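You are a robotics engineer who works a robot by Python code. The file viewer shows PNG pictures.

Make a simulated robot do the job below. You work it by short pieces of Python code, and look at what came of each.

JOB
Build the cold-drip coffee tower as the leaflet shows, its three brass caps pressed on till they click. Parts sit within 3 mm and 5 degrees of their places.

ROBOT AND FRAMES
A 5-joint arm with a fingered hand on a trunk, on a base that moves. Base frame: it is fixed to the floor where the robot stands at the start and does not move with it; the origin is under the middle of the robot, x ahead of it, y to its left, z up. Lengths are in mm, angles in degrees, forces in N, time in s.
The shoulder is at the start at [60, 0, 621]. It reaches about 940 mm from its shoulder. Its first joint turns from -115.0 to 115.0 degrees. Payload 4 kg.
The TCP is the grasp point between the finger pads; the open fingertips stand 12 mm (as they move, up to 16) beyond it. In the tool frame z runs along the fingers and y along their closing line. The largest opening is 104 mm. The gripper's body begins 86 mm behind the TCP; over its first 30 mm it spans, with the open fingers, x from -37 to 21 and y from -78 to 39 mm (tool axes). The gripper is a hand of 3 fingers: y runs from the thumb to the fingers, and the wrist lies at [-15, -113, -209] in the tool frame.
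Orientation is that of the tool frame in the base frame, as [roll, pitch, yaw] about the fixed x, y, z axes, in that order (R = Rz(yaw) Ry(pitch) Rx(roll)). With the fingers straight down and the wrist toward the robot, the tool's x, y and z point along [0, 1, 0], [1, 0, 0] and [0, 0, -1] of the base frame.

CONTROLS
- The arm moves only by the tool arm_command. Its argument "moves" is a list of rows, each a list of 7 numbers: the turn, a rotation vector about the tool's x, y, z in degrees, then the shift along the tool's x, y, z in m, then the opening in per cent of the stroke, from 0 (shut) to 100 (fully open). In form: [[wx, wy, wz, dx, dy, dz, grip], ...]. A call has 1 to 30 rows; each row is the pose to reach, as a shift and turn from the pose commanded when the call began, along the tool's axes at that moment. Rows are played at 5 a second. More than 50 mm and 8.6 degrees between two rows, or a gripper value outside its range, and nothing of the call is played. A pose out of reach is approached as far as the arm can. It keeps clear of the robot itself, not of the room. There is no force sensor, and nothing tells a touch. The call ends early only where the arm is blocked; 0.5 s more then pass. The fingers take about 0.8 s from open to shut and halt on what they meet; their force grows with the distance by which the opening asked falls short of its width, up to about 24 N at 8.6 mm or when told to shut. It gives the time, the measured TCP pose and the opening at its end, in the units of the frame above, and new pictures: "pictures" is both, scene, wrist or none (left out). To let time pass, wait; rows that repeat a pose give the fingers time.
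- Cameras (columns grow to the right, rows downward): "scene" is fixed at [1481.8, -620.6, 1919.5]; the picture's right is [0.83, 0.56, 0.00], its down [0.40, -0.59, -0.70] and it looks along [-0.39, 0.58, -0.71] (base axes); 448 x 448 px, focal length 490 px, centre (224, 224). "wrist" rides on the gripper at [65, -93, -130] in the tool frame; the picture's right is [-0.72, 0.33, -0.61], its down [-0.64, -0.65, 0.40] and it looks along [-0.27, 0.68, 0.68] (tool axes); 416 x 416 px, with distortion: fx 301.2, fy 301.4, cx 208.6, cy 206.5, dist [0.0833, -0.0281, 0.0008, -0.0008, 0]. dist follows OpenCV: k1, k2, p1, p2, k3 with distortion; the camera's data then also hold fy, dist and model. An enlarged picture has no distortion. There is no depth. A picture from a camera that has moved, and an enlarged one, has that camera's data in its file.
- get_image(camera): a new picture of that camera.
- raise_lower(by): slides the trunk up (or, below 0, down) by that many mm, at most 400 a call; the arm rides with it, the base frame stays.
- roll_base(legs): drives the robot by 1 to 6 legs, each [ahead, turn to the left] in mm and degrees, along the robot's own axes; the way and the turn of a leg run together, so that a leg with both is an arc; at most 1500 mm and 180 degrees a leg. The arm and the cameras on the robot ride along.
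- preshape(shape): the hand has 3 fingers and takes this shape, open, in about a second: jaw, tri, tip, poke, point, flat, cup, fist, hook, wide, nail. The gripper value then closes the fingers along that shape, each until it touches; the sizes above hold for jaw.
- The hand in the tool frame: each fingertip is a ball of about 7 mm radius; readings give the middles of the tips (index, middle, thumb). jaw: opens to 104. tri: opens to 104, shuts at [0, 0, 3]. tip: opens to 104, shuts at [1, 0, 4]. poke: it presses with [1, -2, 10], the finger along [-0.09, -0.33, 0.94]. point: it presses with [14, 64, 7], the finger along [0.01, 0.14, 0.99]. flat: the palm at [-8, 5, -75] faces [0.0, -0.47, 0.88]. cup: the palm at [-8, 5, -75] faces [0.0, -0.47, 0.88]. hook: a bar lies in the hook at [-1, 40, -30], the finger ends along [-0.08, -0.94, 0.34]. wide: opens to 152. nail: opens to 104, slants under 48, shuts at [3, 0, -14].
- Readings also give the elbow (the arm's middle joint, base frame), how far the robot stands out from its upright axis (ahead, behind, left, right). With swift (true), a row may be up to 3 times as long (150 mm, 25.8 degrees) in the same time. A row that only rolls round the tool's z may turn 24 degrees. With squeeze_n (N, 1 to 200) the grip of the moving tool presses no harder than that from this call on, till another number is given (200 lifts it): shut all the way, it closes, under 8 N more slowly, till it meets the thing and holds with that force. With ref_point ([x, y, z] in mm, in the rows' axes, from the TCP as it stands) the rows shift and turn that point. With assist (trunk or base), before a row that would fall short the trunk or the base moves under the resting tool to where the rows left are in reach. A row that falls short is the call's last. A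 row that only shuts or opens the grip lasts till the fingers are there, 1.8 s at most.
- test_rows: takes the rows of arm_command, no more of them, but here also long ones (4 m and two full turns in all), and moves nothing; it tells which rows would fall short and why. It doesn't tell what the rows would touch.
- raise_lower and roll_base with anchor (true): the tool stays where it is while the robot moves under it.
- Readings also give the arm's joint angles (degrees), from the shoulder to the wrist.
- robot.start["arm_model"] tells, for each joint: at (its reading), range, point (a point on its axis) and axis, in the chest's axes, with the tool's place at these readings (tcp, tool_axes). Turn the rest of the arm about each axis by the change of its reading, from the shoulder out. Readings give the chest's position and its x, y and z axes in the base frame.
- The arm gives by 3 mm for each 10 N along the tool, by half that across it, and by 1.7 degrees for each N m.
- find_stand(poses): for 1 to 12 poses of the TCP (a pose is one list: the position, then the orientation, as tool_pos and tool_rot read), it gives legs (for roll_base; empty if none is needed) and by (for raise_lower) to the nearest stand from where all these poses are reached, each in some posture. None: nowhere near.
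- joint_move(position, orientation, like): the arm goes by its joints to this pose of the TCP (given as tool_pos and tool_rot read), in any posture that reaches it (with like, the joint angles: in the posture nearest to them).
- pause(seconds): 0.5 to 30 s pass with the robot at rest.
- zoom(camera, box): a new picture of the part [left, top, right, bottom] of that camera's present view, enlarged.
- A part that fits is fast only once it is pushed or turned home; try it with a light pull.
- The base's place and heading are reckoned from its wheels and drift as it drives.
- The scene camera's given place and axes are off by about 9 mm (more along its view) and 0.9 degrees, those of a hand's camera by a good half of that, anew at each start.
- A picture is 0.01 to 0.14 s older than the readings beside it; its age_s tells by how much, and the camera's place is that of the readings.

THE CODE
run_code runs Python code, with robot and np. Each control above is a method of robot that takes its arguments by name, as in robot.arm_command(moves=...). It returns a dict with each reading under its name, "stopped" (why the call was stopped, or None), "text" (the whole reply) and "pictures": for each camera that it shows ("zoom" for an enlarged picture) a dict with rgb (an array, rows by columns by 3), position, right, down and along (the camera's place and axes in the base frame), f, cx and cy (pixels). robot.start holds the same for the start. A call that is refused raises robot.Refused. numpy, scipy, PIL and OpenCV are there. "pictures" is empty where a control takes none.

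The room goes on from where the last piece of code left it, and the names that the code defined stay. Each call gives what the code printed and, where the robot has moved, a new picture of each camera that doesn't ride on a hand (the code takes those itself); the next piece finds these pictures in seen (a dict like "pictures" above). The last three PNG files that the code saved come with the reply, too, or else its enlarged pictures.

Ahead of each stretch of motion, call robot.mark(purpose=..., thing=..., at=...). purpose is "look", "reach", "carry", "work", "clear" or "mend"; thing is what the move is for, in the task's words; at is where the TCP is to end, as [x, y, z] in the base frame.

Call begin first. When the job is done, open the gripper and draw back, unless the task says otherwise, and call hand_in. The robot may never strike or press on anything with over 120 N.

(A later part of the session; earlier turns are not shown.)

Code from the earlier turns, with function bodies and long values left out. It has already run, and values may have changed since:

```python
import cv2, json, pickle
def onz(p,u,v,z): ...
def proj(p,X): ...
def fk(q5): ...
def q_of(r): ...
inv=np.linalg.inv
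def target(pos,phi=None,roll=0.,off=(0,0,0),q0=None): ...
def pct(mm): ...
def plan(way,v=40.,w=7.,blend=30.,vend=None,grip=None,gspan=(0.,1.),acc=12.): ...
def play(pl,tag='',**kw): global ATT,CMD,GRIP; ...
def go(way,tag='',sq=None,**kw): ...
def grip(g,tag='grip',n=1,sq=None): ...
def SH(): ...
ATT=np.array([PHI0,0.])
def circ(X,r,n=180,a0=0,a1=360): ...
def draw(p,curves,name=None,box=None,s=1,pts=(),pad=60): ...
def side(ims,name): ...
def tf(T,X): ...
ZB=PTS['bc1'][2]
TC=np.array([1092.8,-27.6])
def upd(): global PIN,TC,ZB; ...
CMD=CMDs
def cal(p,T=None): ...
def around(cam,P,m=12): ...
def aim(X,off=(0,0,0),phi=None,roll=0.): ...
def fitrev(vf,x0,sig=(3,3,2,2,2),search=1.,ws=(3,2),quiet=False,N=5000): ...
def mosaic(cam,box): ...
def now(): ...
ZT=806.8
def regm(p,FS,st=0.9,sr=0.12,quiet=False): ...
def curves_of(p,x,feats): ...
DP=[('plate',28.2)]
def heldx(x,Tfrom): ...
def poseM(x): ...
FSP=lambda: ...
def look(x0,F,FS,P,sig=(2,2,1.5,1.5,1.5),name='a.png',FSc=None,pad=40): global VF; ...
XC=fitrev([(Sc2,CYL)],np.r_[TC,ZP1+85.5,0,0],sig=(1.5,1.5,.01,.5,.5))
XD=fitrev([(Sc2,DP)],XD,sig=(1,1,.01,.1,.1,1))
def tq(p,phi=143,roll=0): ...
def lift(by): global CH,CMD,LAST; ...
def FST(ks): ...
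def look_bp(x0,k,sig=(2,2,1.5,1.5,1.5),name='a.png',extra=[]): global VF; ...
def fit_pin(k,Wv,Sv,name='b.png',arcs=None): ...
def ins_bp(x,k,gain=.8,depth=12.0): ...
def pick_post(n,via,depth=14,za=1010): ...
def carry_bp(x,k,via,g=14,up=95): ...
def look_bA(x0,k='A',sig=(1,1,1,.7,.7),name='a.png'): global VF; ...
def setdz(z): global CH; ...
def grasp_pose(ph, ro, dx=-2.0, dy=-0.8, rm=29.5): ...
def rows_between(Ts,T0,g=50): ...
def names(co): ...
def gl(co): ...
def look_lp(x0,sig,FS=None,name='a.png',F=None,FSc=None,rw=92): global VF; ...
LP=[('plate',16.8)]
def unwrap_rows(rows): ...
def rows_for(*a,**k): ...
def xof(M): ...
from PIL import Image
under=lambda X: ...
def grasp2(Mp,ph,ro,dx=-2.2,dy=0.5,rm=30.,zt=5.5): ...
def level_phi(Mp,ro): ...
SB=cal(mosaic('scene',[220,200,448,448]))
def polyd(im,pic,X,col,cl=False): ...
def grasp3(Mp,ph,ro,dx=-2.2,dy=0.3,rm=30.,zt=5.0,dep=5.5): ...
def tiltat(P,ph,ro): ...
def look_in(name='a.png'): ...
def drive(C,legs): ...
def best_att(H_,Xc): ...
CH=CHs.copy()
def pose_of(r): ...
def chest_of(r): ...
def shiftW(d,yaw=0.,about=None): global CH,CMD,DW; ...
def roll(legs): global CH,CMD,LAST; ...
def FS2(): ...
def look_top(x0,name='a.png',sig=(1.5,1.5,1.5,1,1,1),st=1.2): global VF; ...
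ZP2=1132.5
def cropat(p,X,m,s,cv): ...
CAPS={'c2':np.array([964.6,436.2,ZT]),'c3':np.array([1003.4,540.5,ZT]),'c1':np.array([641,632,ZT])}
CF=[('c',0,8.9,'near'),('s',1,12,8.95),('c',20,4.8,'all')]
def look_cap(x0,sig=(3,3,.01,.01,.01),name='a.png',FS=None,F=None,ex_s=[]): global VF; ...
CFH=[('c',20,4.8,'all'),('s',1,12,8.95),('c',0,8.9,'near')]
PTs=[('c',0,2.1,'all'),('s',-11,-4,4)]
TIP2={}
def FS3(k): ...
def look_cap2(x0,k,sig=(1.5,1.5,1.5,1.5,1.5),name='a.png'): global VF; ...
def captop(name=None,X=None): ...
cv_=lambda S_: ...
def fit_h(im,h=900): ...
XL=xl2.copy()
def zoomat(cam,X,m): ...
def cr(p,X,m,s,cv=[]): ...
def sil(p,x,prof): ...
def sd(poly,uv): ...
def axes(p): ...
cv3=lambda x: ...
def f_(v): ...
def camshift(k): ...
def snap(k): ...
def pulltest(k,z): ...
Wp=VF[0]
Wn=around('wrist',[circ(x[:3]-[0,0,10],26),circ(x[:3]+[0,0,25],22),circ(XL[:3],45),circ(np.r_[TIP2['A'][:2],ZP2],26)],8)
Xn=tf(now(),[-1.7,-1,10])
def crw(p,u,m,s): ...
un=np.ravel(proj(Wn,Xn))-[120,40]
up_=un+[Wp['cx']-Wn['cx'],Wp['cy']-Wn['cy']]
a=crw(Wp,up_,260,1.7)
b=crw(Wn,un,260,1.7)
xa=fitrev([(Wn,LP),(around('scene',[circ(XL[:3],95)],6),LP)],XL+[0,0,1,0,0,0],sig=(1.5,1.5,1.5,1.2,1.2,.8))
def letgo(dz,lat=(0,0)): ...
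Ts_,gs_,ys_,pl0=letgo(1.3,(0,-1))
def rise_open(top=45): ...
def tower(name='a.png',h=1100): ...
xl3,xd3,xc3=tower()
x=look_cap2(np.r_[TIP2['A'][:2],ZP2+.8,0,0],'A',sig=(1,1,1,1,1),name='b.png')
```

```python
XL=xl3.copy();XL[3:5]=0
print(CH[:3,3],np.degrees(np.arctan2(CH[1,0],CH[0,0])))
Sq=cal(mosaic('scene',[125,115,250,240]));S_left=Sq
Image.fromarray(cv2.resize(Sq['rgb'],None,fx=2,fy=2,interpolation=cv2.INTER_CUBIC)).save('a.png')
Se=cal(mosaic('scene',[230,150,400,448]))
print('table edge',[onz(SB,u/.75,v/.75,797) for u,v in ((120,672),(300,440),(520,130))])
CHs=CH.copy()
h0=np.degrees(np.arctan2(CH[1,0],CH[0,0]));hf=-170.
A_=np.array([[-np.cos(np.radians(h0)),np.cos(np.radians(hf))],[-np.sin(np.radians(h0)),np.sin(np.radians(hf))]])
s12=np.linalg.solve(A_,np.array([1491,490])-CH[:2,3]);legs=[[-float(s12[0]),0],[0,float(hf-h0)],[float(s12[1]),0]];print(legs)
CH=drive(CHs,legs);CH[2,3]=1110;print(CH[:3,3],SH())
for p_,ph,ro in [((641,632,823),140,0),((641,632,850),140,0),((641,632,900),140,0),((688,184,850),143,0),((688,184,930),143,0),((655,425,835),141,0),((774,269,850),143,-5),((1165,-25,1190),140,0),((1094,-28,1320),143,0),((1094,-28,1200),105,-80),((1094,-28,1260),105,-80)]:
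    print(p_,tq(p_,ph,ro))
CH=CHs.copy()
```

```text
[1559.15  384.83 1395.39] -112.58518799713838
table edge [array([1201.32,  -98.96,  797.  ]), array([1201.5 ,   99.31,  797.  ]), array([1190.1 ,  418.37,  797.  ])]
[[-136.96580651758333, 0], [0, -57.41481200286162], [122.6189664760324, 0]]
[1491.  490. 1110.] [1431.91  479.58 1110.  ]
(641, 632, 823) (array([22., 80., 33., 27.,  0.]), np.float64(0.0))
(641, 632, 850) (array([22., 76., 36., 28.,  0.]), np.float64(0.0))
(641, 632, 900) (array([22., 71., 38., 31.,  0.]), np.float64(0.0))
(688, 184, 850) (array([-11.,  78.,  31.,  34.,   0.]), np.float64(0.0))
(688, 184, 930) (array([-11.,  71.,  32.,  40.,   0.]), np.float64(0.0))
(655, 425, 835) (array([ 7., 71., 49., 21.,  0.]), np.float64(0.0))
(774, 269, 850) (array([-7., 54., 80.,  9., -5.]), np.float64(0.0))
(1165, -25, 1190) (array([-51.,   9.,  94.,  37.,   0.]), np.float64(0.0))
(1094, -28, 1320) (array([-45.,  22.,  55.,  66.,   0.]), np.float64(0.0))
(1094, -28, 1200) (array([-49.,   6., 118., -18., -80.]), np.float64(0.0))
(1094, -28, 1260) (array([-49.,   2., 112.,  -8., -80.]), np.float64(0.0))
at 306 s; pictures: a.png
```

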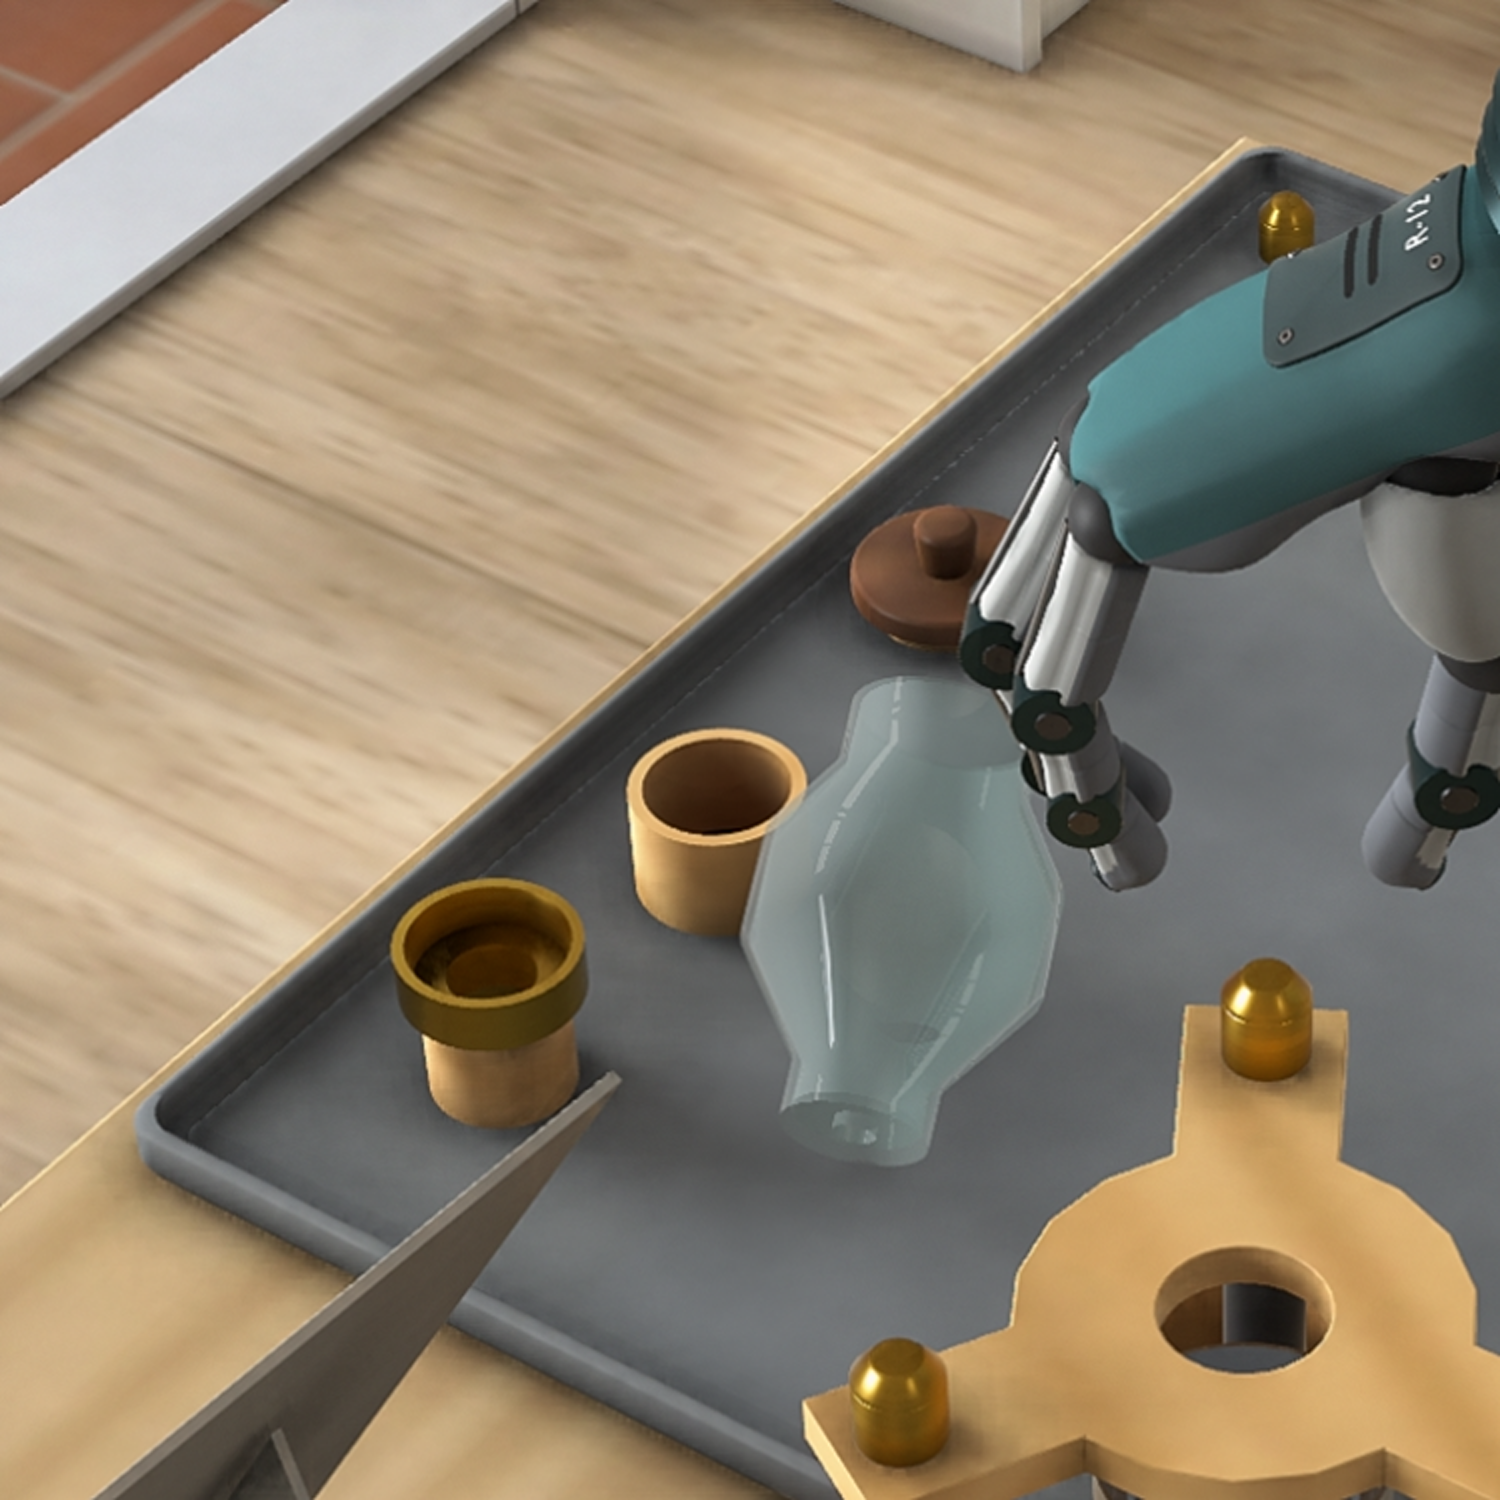

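```python
s12=np.linalg.solve(A_,np.array([1497,490])-CH[:2,3]);legs=[[-float(s12[0]),0],[0,float(hf-h0)],[float(s12[1]),0]];print(legs)
robot.mark(purpose='reach',thing='brass cap',at=[641,632,823])
r=roll(legs)
assert r['stopped'] is None
print(now()[:3,3])
Sq=cal(mosaic('scene',[125,115,250,240]));S_left=Sq
c1s=fitrev([(Sq,CF)],np.r_[CAPS['c1'],0,0],sig=(8,8,.01,.01,.01));print(c1s)
Wv=cal(mosaic('wrist',[0,0,416,416]));W_far=Wv
ex=[circ(CAPS['c1'],9,20),circ([655,425,820],29,40),circ([688,184,856],26,40),circ([685,285,842],24,40)]
Image.fromarray(cv2.resize(draw(Wv,ex,box=[0,0,9999,9999]),None,fx=.45,fy=.45,interpolation=cv2.INTER_AREA)).save('a.png')
draw(Sq,curves_of(Sq,c1s,CF),'b.png',s=4,pad=50);
```

```text
[[-135.72927745292142, 0], [0, -57.41481200286162], [116.0441835481571, 0]]
time_s: 311.1
tool_pos: [918.9, 712.5, 1192.9]
tool_rot: [178.2, 0.1, -115.5]
finger_gap: 36.4
shape: jaw
fingertips: [[6.6, 25.2, 4.5], [-11.4, 25.7, 3.8], [-0.1, -26.7, 3.3]]
joint angles: [36.8, 31.1, 0.0, 113.5, 0.0, -3.6, -0.1]
elbow: [1249.5, 573.9, 1667.6]
trunk travel left (down, up): [-909.0, 81.0]
robot x, y, heading: [1492.9, 499.1, -168.7]
stands out: [571.0, 286.0, 326.0, 378.0]
chest position: [1490.9, 494.7, 1396.5]
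chest axes: [[-0.981, -0.194, -0.0013], [0.194, -0.981, 0.0], [-0.0012, -0.0002, 1.0]]
cmd [ 921.12  704.07 1195.  ] fk [ 920.58  703.64 1194.14]
[ 922.26  703.5  1195.11]
fit [641.65 626.17 806.8    0.     0.  ] ['58/69']
[641.65 626.17 806.8    0.     0.  ]
at 311 s; pictures: scene, a.png, b.png
```

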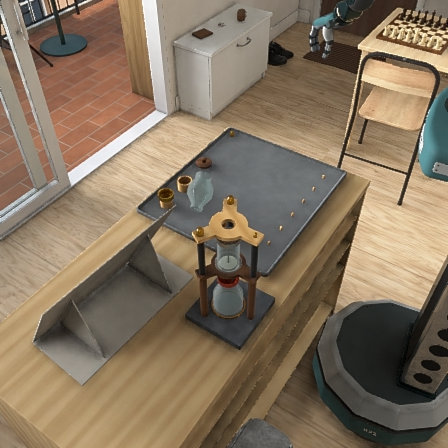

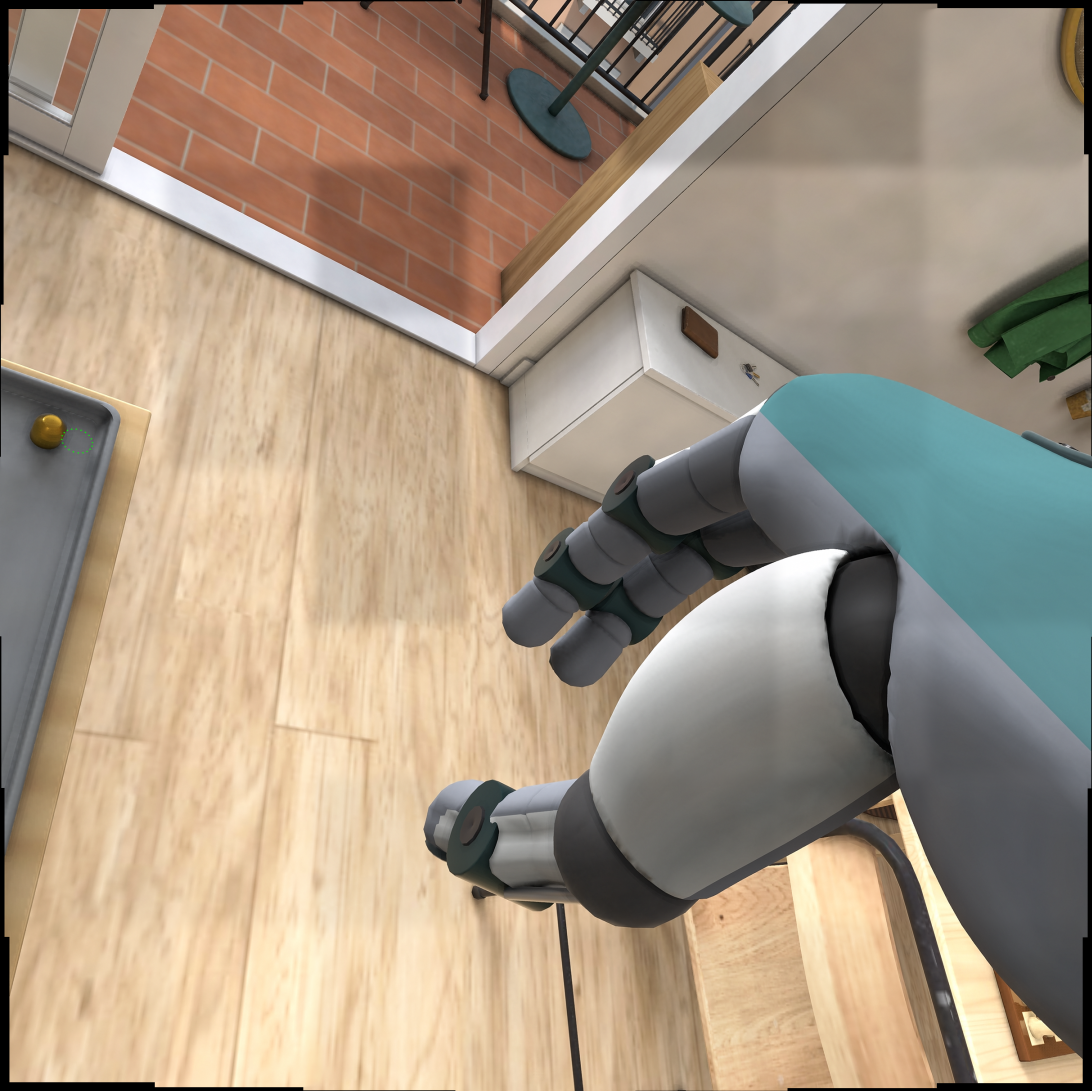

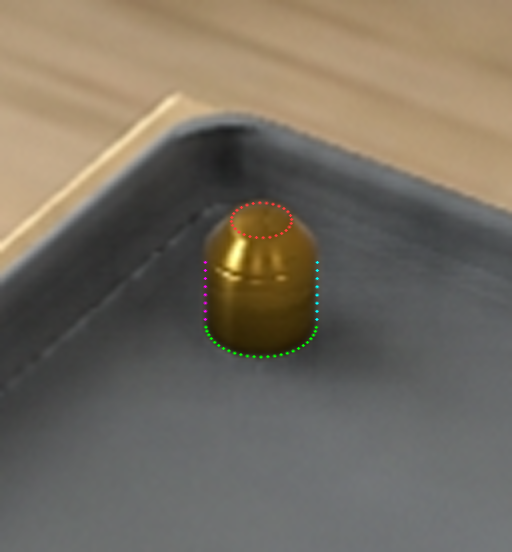

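```python
CAPS['c1']=c1s[:3].copy()
z0_=LAST['chest position'][2]
r=lift(-285);CH[2,3]+=(r['chest position'][2]-z0_+285)
print('fk',(CH@fk(q_of(LAST)))[:3,3],'reading',pose_of(LAST)[:3,3],'cmd',CMD[:3,3])
Wv=cal(mosaic('wrist',[0,0,416,416]));W_far=Wv
# tray's rim edge from the scene picture
Sq=cal(mosaic('scene',[215,120,350,185]))
Image.fromarray(cv2.resize(draw(Sq,[],box=[0,0,9999,9999]),None,fx=2,fy=2,interpolation=cv2.INTER_CUBIC)).save('b.png')
xw=fitrev([(Wv,CF)],np.r_[CAPS['c1']+[-2,-8,0],0,0],sig=(6,6,.01,.01,.01));print(CAPS['c1']-xw[:3])
Image.fromarray(cv2.resize(draw(Wv,curves_of(Wv,xw,CF)+[circ(CAPS['c1'],9,20)],box=[0,0,9999,9999]),None,fx=.5,fy=.5,interpolation=cv2.INTER_AREA)).save('a.png')
```

```text
lift None 315.0 chest [1493.0, 495.7, 1112.5] dz -284.0 tool [919.5, 713.4, 909.5] cmd [921.12 704.07 910.  ]
fk [921.22 703.34 908.17] reading [923.19 705.6  910.19] cmd [921.12 704.07 910.  ]
fit [648.1  614.62 806.8   -0.    -0.  ] ['68/69']
[-6.45 11.55  0.  ]
at 315 s; pictures: scene, b.png, a.png
```

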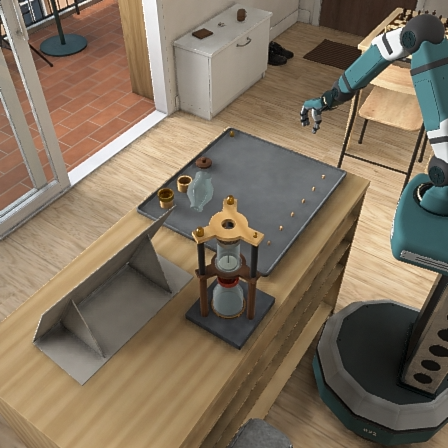

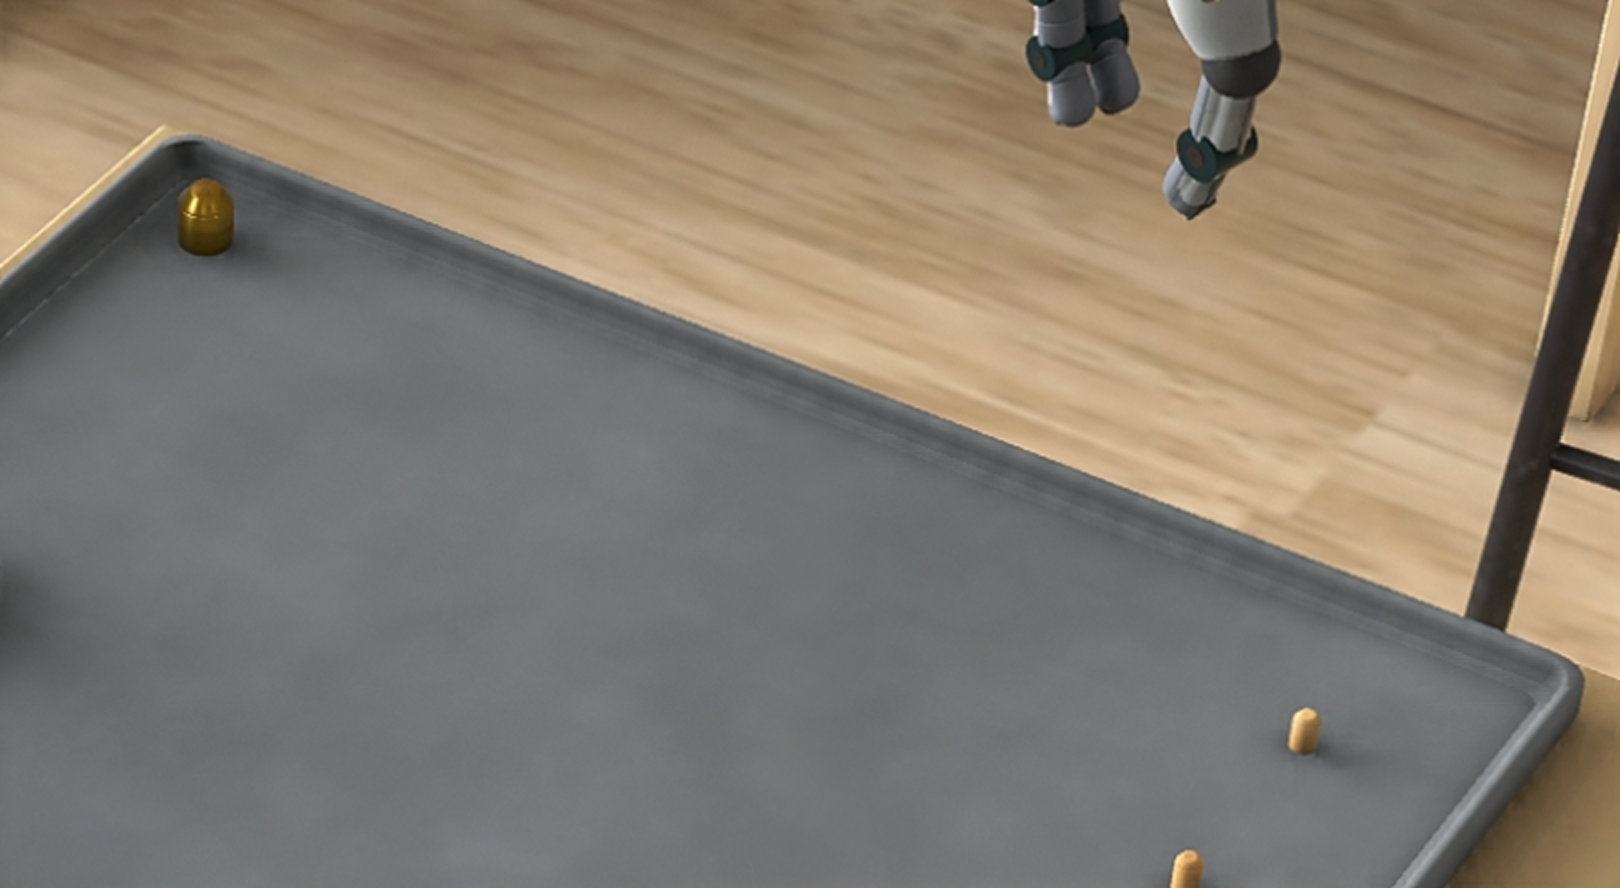

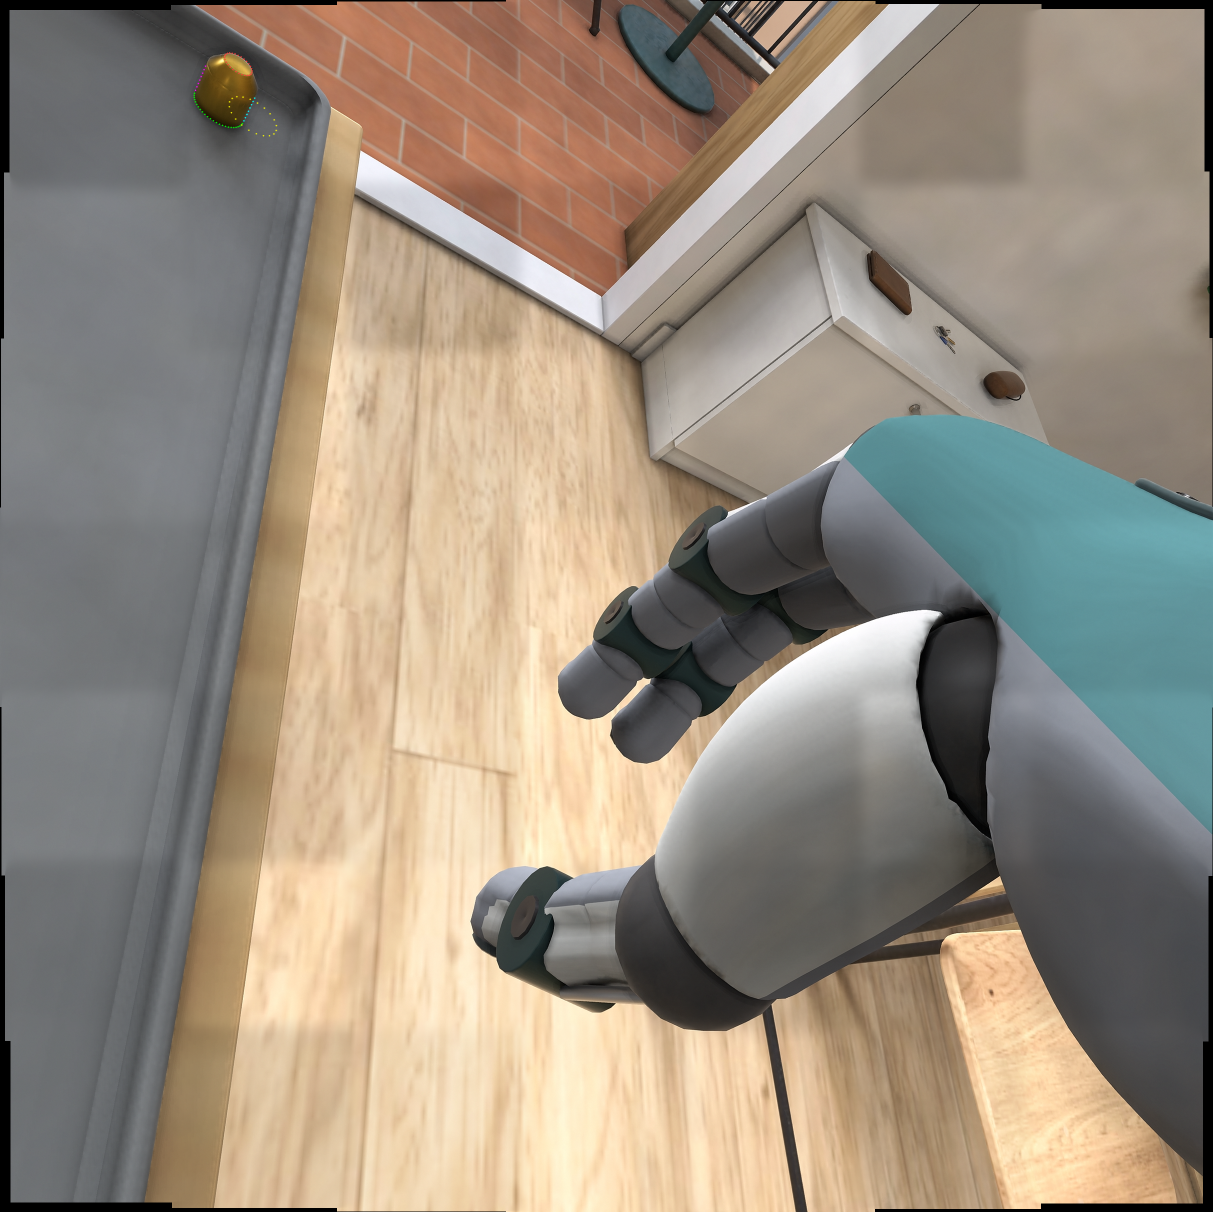

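```python
shiftW([-5,0,0],-0.8,CH[:3,3])
print('floor edge',[onz(Sq,u/2,v/2,ZT).round(1) for u,v in ((10,332),(130,225),(185,185))])
print('rim outer',[onz(Sq,u/2,v/2,z_).round(1) for u,v in ((5,275),(150,150),(400,212),(800,358)) for z_ in (816,)])
OFFC=np.array([-1.8,0.,16.4])
G=aim(CAPS['c1'],OFFC,140.,0.);P0=CMD[:3,3].copy();print(G)
r=go([(G+[50,0,75],140.,0.),(G+[0,0,32],140.,0.)],'to cap',v=40,blend=[50],vend=5,grip=pct(32),gspan=(.3,.6))
xw,xs=look_cap(np.r_[CAPS['c1'],0,0],sig=(4,4,.01,.01,.01))
```

```text
floor edge [array([620.3, 550. , 806.8]), array([617.5, 618.5, 806.8]), array([619.1, 646.8, 806.8])]
rim outer [array([608.7, 563.3, 816. ]), array([606.2, 645.4, 816. ]), array([691.5, 663.7, 816. ]), array([836.2, 671.1, 816. ])]
[641.58 624.56 822.23]
to cap t 317.7 cmd [641.58 624.56 854.23] err [ 2.4  -1.33 -0.84] rerr [-0.13 -0.18  0.24] gap 34.3 q [22.3 75.9 36.9 27.5  0.1] chest [1493.1, 495.5, 1112.5] 
fit [642.09 625.57 806.8    0.     0.  ] ['54/69']
fit [641.62 626.1  806.8    0.     0.  ] ['57/69']
wrist: in tool [-2.67 -0.06 46.38]
at 318 s; pictures: scene, a.png
```

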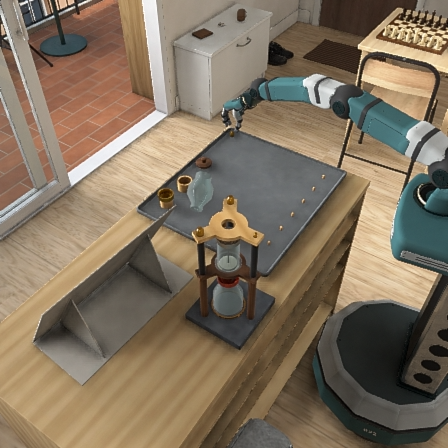

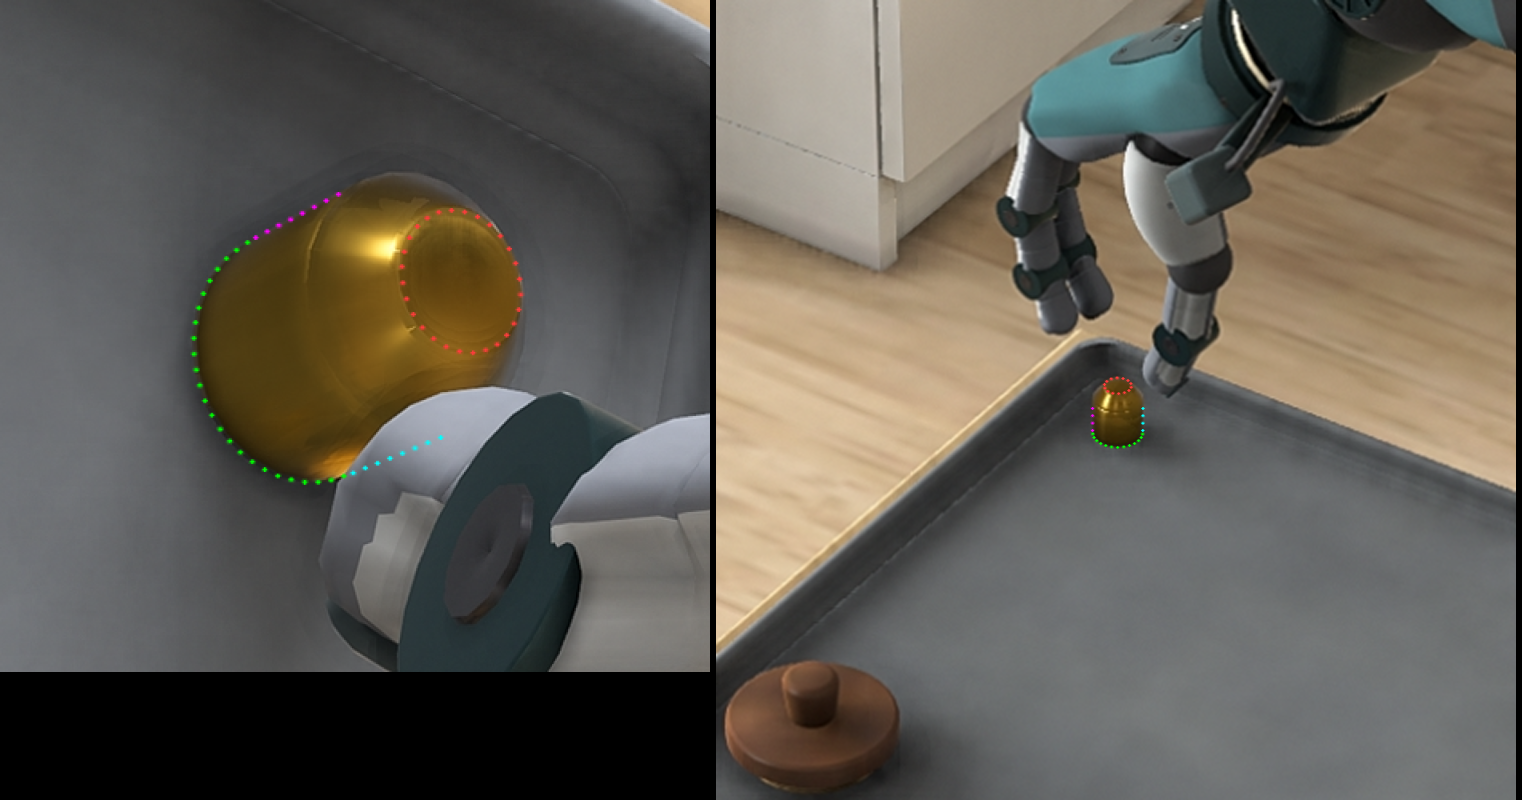

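```python
shiftW(xs[:3]-xw[:3]);xc=xs.copy()
Wv=around('wrist',[circ(xc[:3],60),circ(xc[:3]+[0,0,25],50)],8);Sv=around('scene',[circ(xc[:3],50),circ(xc[:3]+[0,0,25],50)],8)
ln=lambda x_,z_:np.array([[x_+(y_-620)*-0.036,y_,z_] for y_ in np.arange(570,645,2.)])
cv_=[ln(617.5,ZT),ln(613,818),ln(606.5,816),ln(610,822)]
side([fit_h(draw(Wv,cv_,box=[0,0,9999,9999]),850),fit_h(draw(Sv,cv_,box=[0,0,9999,9999],s=2),850)],'a.png')
```

```text
at 318 s; pictures: a.png
```

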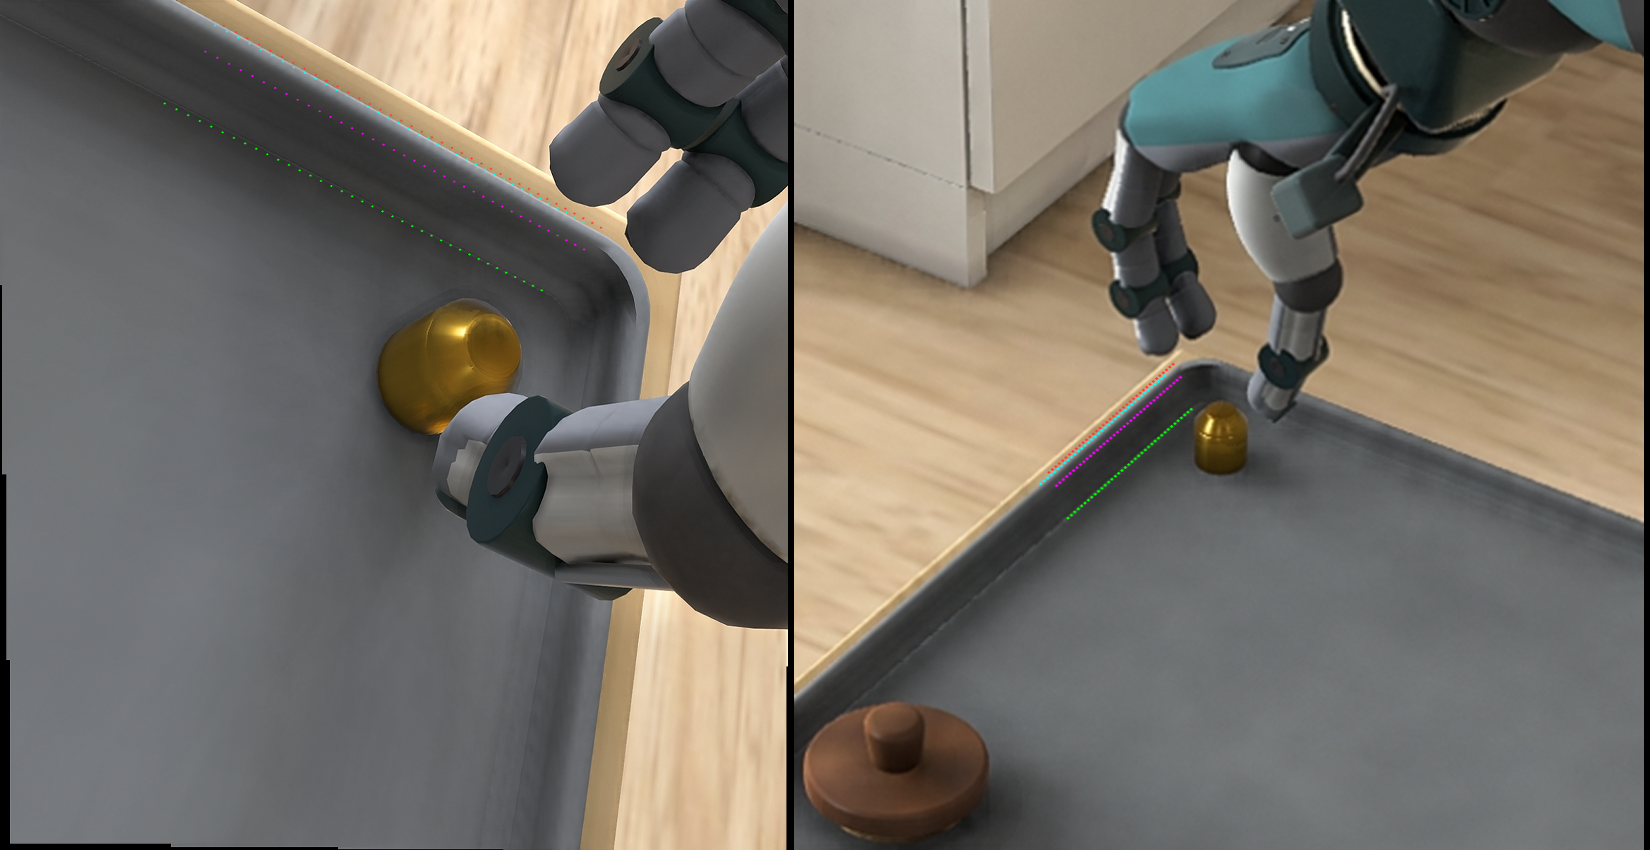

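```python
OFFC=np.array([-1.7,1.3,16.4])
d=xc[:3]-tf(now(),OFFC);print(d)
P0=CMD[:3,3].copy()
r=go([(P0+[d[0],d[1],d[2]*.3],*ATT),(P0+d,*ATT)],'down',v=7,blend=3,vend=3,grip=pct(22),gspan=(0,.2))
print(LAST['fingertips'])
xw,xs=look_cap(xc,sig=(1.5,1.5,.01,.01,.01))
```

```text
[  0.11   0.83 -30.02]
down t 319.0 cmd [641.21 625.92 824.21] err [ 3.   -0.17 -0.92] rerr [-0.13 -0.18  0.2 ] gap 19.4 q [22.3 79.8 34.  26.4  0. ] chest [1492.9, 495.6, 1112.5] 
[[5.4, 17.6, 3.9], [-11.3, 18.3, 3.6], [0.1, -19.1, 3.5]]
fit [641.68 626.09 806.8    0.     0.  ] ['40/69']
fit [641.76 626.17 806.8    0.     0.  ] ['43/69']
wrist: in tool [-1.56  0.86 16.99]
at 319 s; pictures: scene, a.png
```

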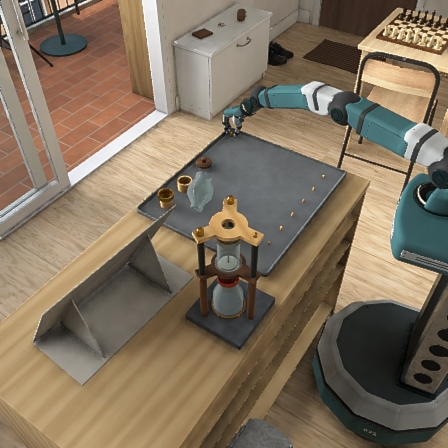

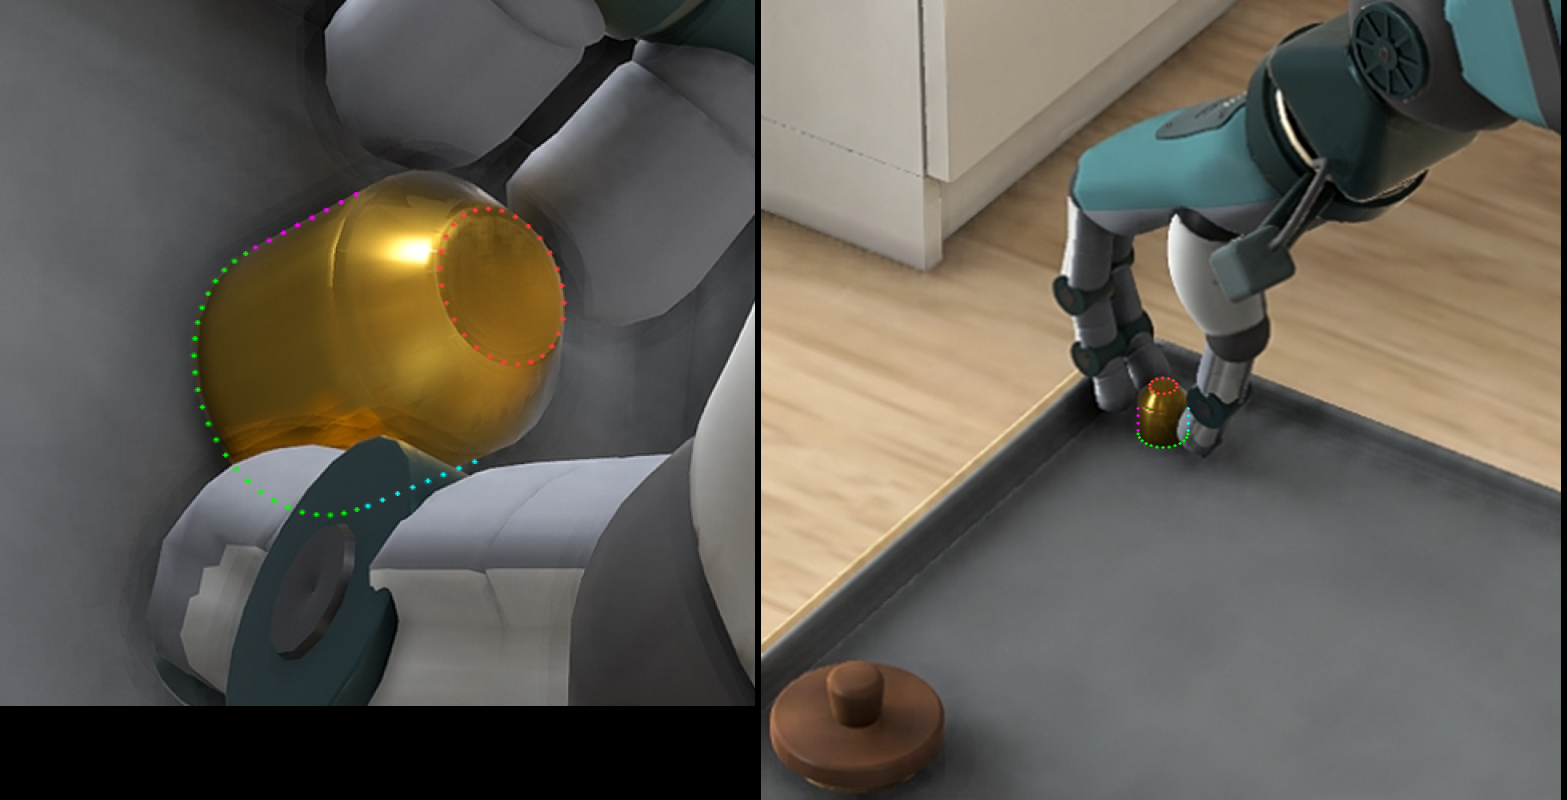

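```python
r=grip(0,sq=9)
robot.mark(purpose='carry',thing='brass cap',at=[*TIP2['C'][:2],1148])
P0=CMD[:3,3].copy()
r=go([(P0+[1,0,25],*ATT)],'lift',v=10,vend=6);print(LAST['fingertips'])
xw,xs=look_cap(np.r_[tf(now(),[-2,1,16.5]),0,0],sig=(1.5,1.5,.5,2,2),F=CFH)
```

```text
grip t 319.9 cmd [641.21 625.92 824.21] err [ 3.   -0.07 -0.62] rerr [-0.13 -0.18  0.2 ] gap 8.8 q [22.3 79.8 34.1 26.4  0. ] chest [1493.0, 495.6, 1112.5] 
tips [[5.8, 11.9, 3.5], [-11.0, 8.6, 5.4], [1.4, -15.8, 2.9]]
lift t 320.9 cmd [642.21 625.92 849.21] err [ 2.3  -0.87 -1.82] rerr [-0.13 -0.18  0.21] gap 8.2 q [22.4 76.2 37.2 26.8  0. ] chest [1493.1, 495.6, 1112.5] 
[[7.1, 10.9, 4.1], [-10.8, 10.6, 4.1], [0.0, -13.7, 2.9]]
fit [643.03 627.68 831.15   3.28   0.62] ['46/69']
fit [643.88 627.2  831.11   1.63  -0.4 ] ['41/69']
wrist: in tool [-2.89  0.87 16.52]
at 321 s; pictures: scene, a.png
```

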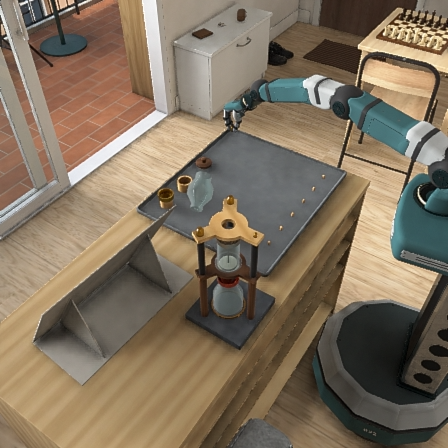

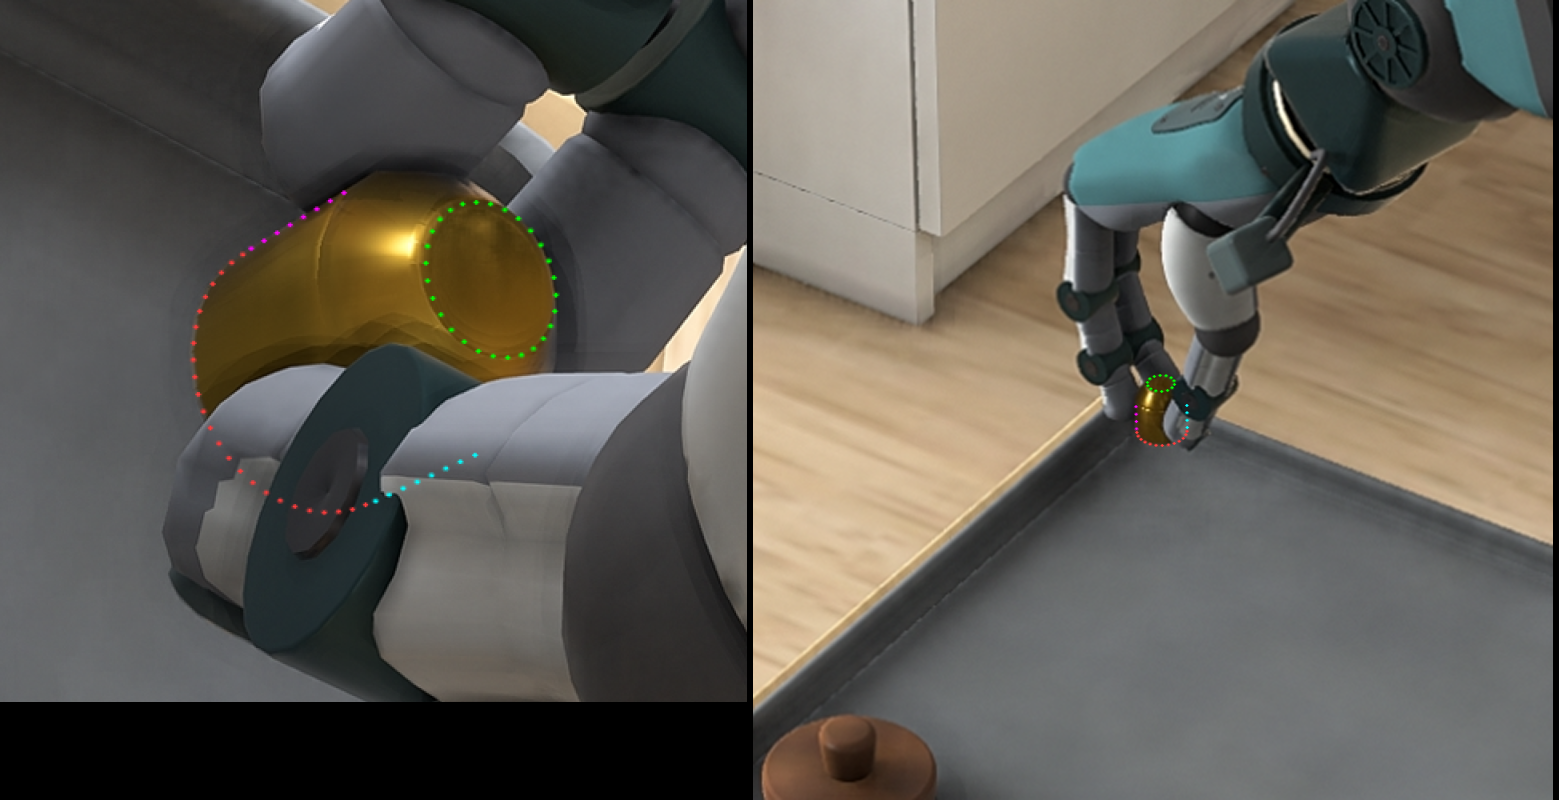

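```python
offc=np.array([-2.3,0.3,16.0])
Pc=aim(TIP2['C']+[0,0,20],offc,140.,0.);P0=CMD[:3,3].copy()
way=[(P0+[25,-8,45],140.,0.),(np.array([1020,290,1090.]),140.,0.),(Pc+[-8,45,35],140.,0.),(Pc,140.,0.)]
r=go(way,'carry cap',v=42,blend=[35,100,28],vend=4);print(LAST['fingertips'])
Wun=around('wrist',[circ(XL[:3],92),circ(np.r_[TIP2['C'][:2],ZP2+40],26)],8)
xa=fitrev([(Wun,LP)],XL,sig=(5,5,1.5,.1,.1,1.),N=12000);print(xa-XL)
Image.fromarray(fit_h(draw(Wun,curves_of(Wun,xa,LP),pad=60),950)).save('a.png')
```

```text
carry cap t 326.5 cmd [1166.53  -26.75 1180.58] err [ 2.28  1.15 -0.19] rerr [ 0.05 -0.13 -0.01] gap 6.8 q [-50.    9.7  95.6  34.7   0.2] chest [1493.1, 495.3, 1112.5] 
[[7.1, 10.9, 4.1], [-10.8, 10.6, 4.1], [0.2, -13.1, 3.2]]
fit [1088.37  -32.32 1132.48   -0.02   -0.04 -117.54] ['102/240']
[-5.41 -4.29 -0.02 -0.02 -0.04 -0.16]
at 327 s; pictures: scene, a.png
```

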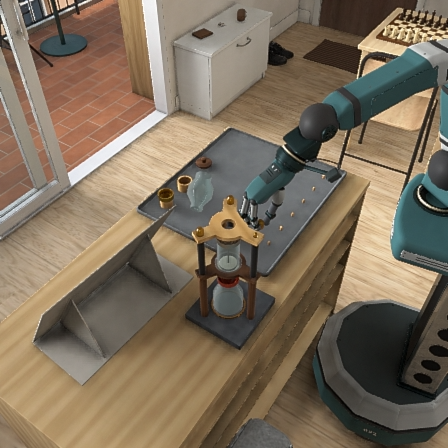

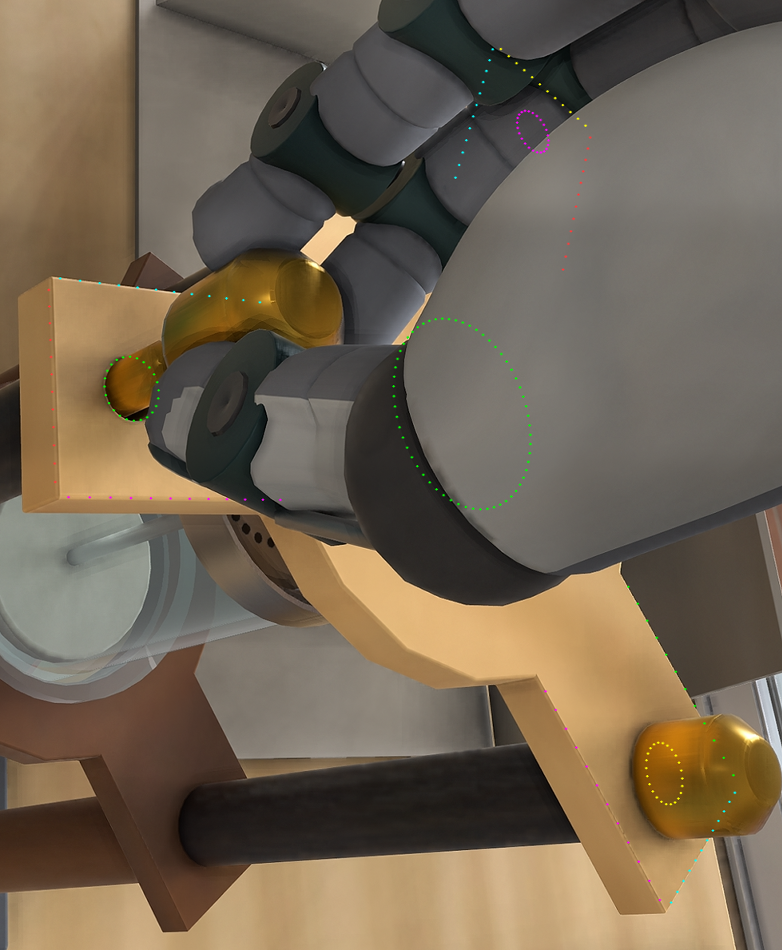

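```python
shiftW([0.1,0.6,0],0.47,CAPS['c1'])
St=around('scene',[circ(XL[:3],95)],6);p_=fitrev([(St,PTs)],np.r_[TIP2['C'],0,0],sig=(1,1,.01,.01,.01));print(p_[:3]-TIP2['C']);TIP2['C']=p_[:3]
def FS3(k): return [(XL,LP),(np.r_[TIP2[k],0,0],[('s',-11,-4,4)])]
def look_cap2(x0,k,sig=(1.5,1.5,1.5,1.5,1.5),name='a.png'):
    global VF
    Sv=around('scene',[circ(x0[:3]-[0,0,30],32),circ(x0[:3]+[0,0,35],32)],6);Wr=around('wrist',[circ(x0[:3]-[0,0,10],26),circ(x0[:3]+[0,0,25],22),circ(XL[:3],86)],8)
    FS=FS3(k);Wr=regm(Wr,FS,st=1.0)
    x=fitrev([(Wr,CFH),(Sv,CFH)],x0,sig=sig);print('in tool',tf(inv(now()),x[:3]),'to tip',TIP2[k]-x[:3],'gap to plate',x[2]-ZP2)
    ex=[c for xx,ft in FS for c in curves_of(Wr,np.array(xx,float),ft)]
    a=draw(Wr,curves_of(Wr,x,CFH)+ex,pad=60);s=min(1000/a.shape[1],900/a.shape[0],1.6)
    b=draw(Sv,curves_of(Sv,x,CFH)+[circ(TIP2[k],2.1,24)],box=[0,0,9999,9999],s=min(800/Sv['rgb'].shape[1],900/Sv['rgb'].shape[0]))
    side([cv2.resize(a,None,fx=s,fy=s,interpolation=cv2.INTER_AREA),b],name);VF=(Wr,Sv);return x
x=look_cap2(np.r_[tf(now(),offc),0,0],'C',sig=(1.5,1.5,1.5,2,2),name='b.png')
d=TIP2['C']+[0,0,4]-x[:3];assert np.hypot(*d[:2])<12
T1=now();P0=CMD[:3,3].copy()
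r=go([(P0+d,*ATT)],'correct',v=6,vend=3);print(LAST['fingertips'])
x=look_cap2(heldx(x,T1),'C')
```

```text
fit [1164.49  -25.53 1145.      0.     -0.  ] ['23/40']
[-0.36 -0.03  0.  ]
  regm [ 0.01  0.02  0.   -0.06 -0.36 -0.19] 85/256
fit [1170.64  -20.94 1163.61    1.34    2.79] ['27/69', '31/69']
in tool [-2.65  1.54 16.77] to tip [ -6.15  -4.59 -18.61] gap to plate 31.109430534384273
correct t 327.6 cmd [1165.82  -26.42 1165.97] err [2.63 2.34 1.42] rerr [-0.04 -0.08  0.01] gap 6.8 q [-49.7  11.2  95.9  32.8   0. ] chest [1493.1, 495.4, 1112.5] 
[[7.1, 10.9, 4.1], [-10.8, 10.6, 4.1], [0.2, -13.1, 3.2]]
  regm [ 0.01 -0.    0.03 -0.03 -0.33 -0.4 ] 82/256
fit [1164.84  -24.87 1150.04    1.84    2.61] ['26/69', '31/69']
in tool [-2.58  1.19 16.86] to tip [-0.35 -0.66 -5.04] gap to plate 17.537531990237085
at 328 s; pictures: scene, b.png, a.png
```

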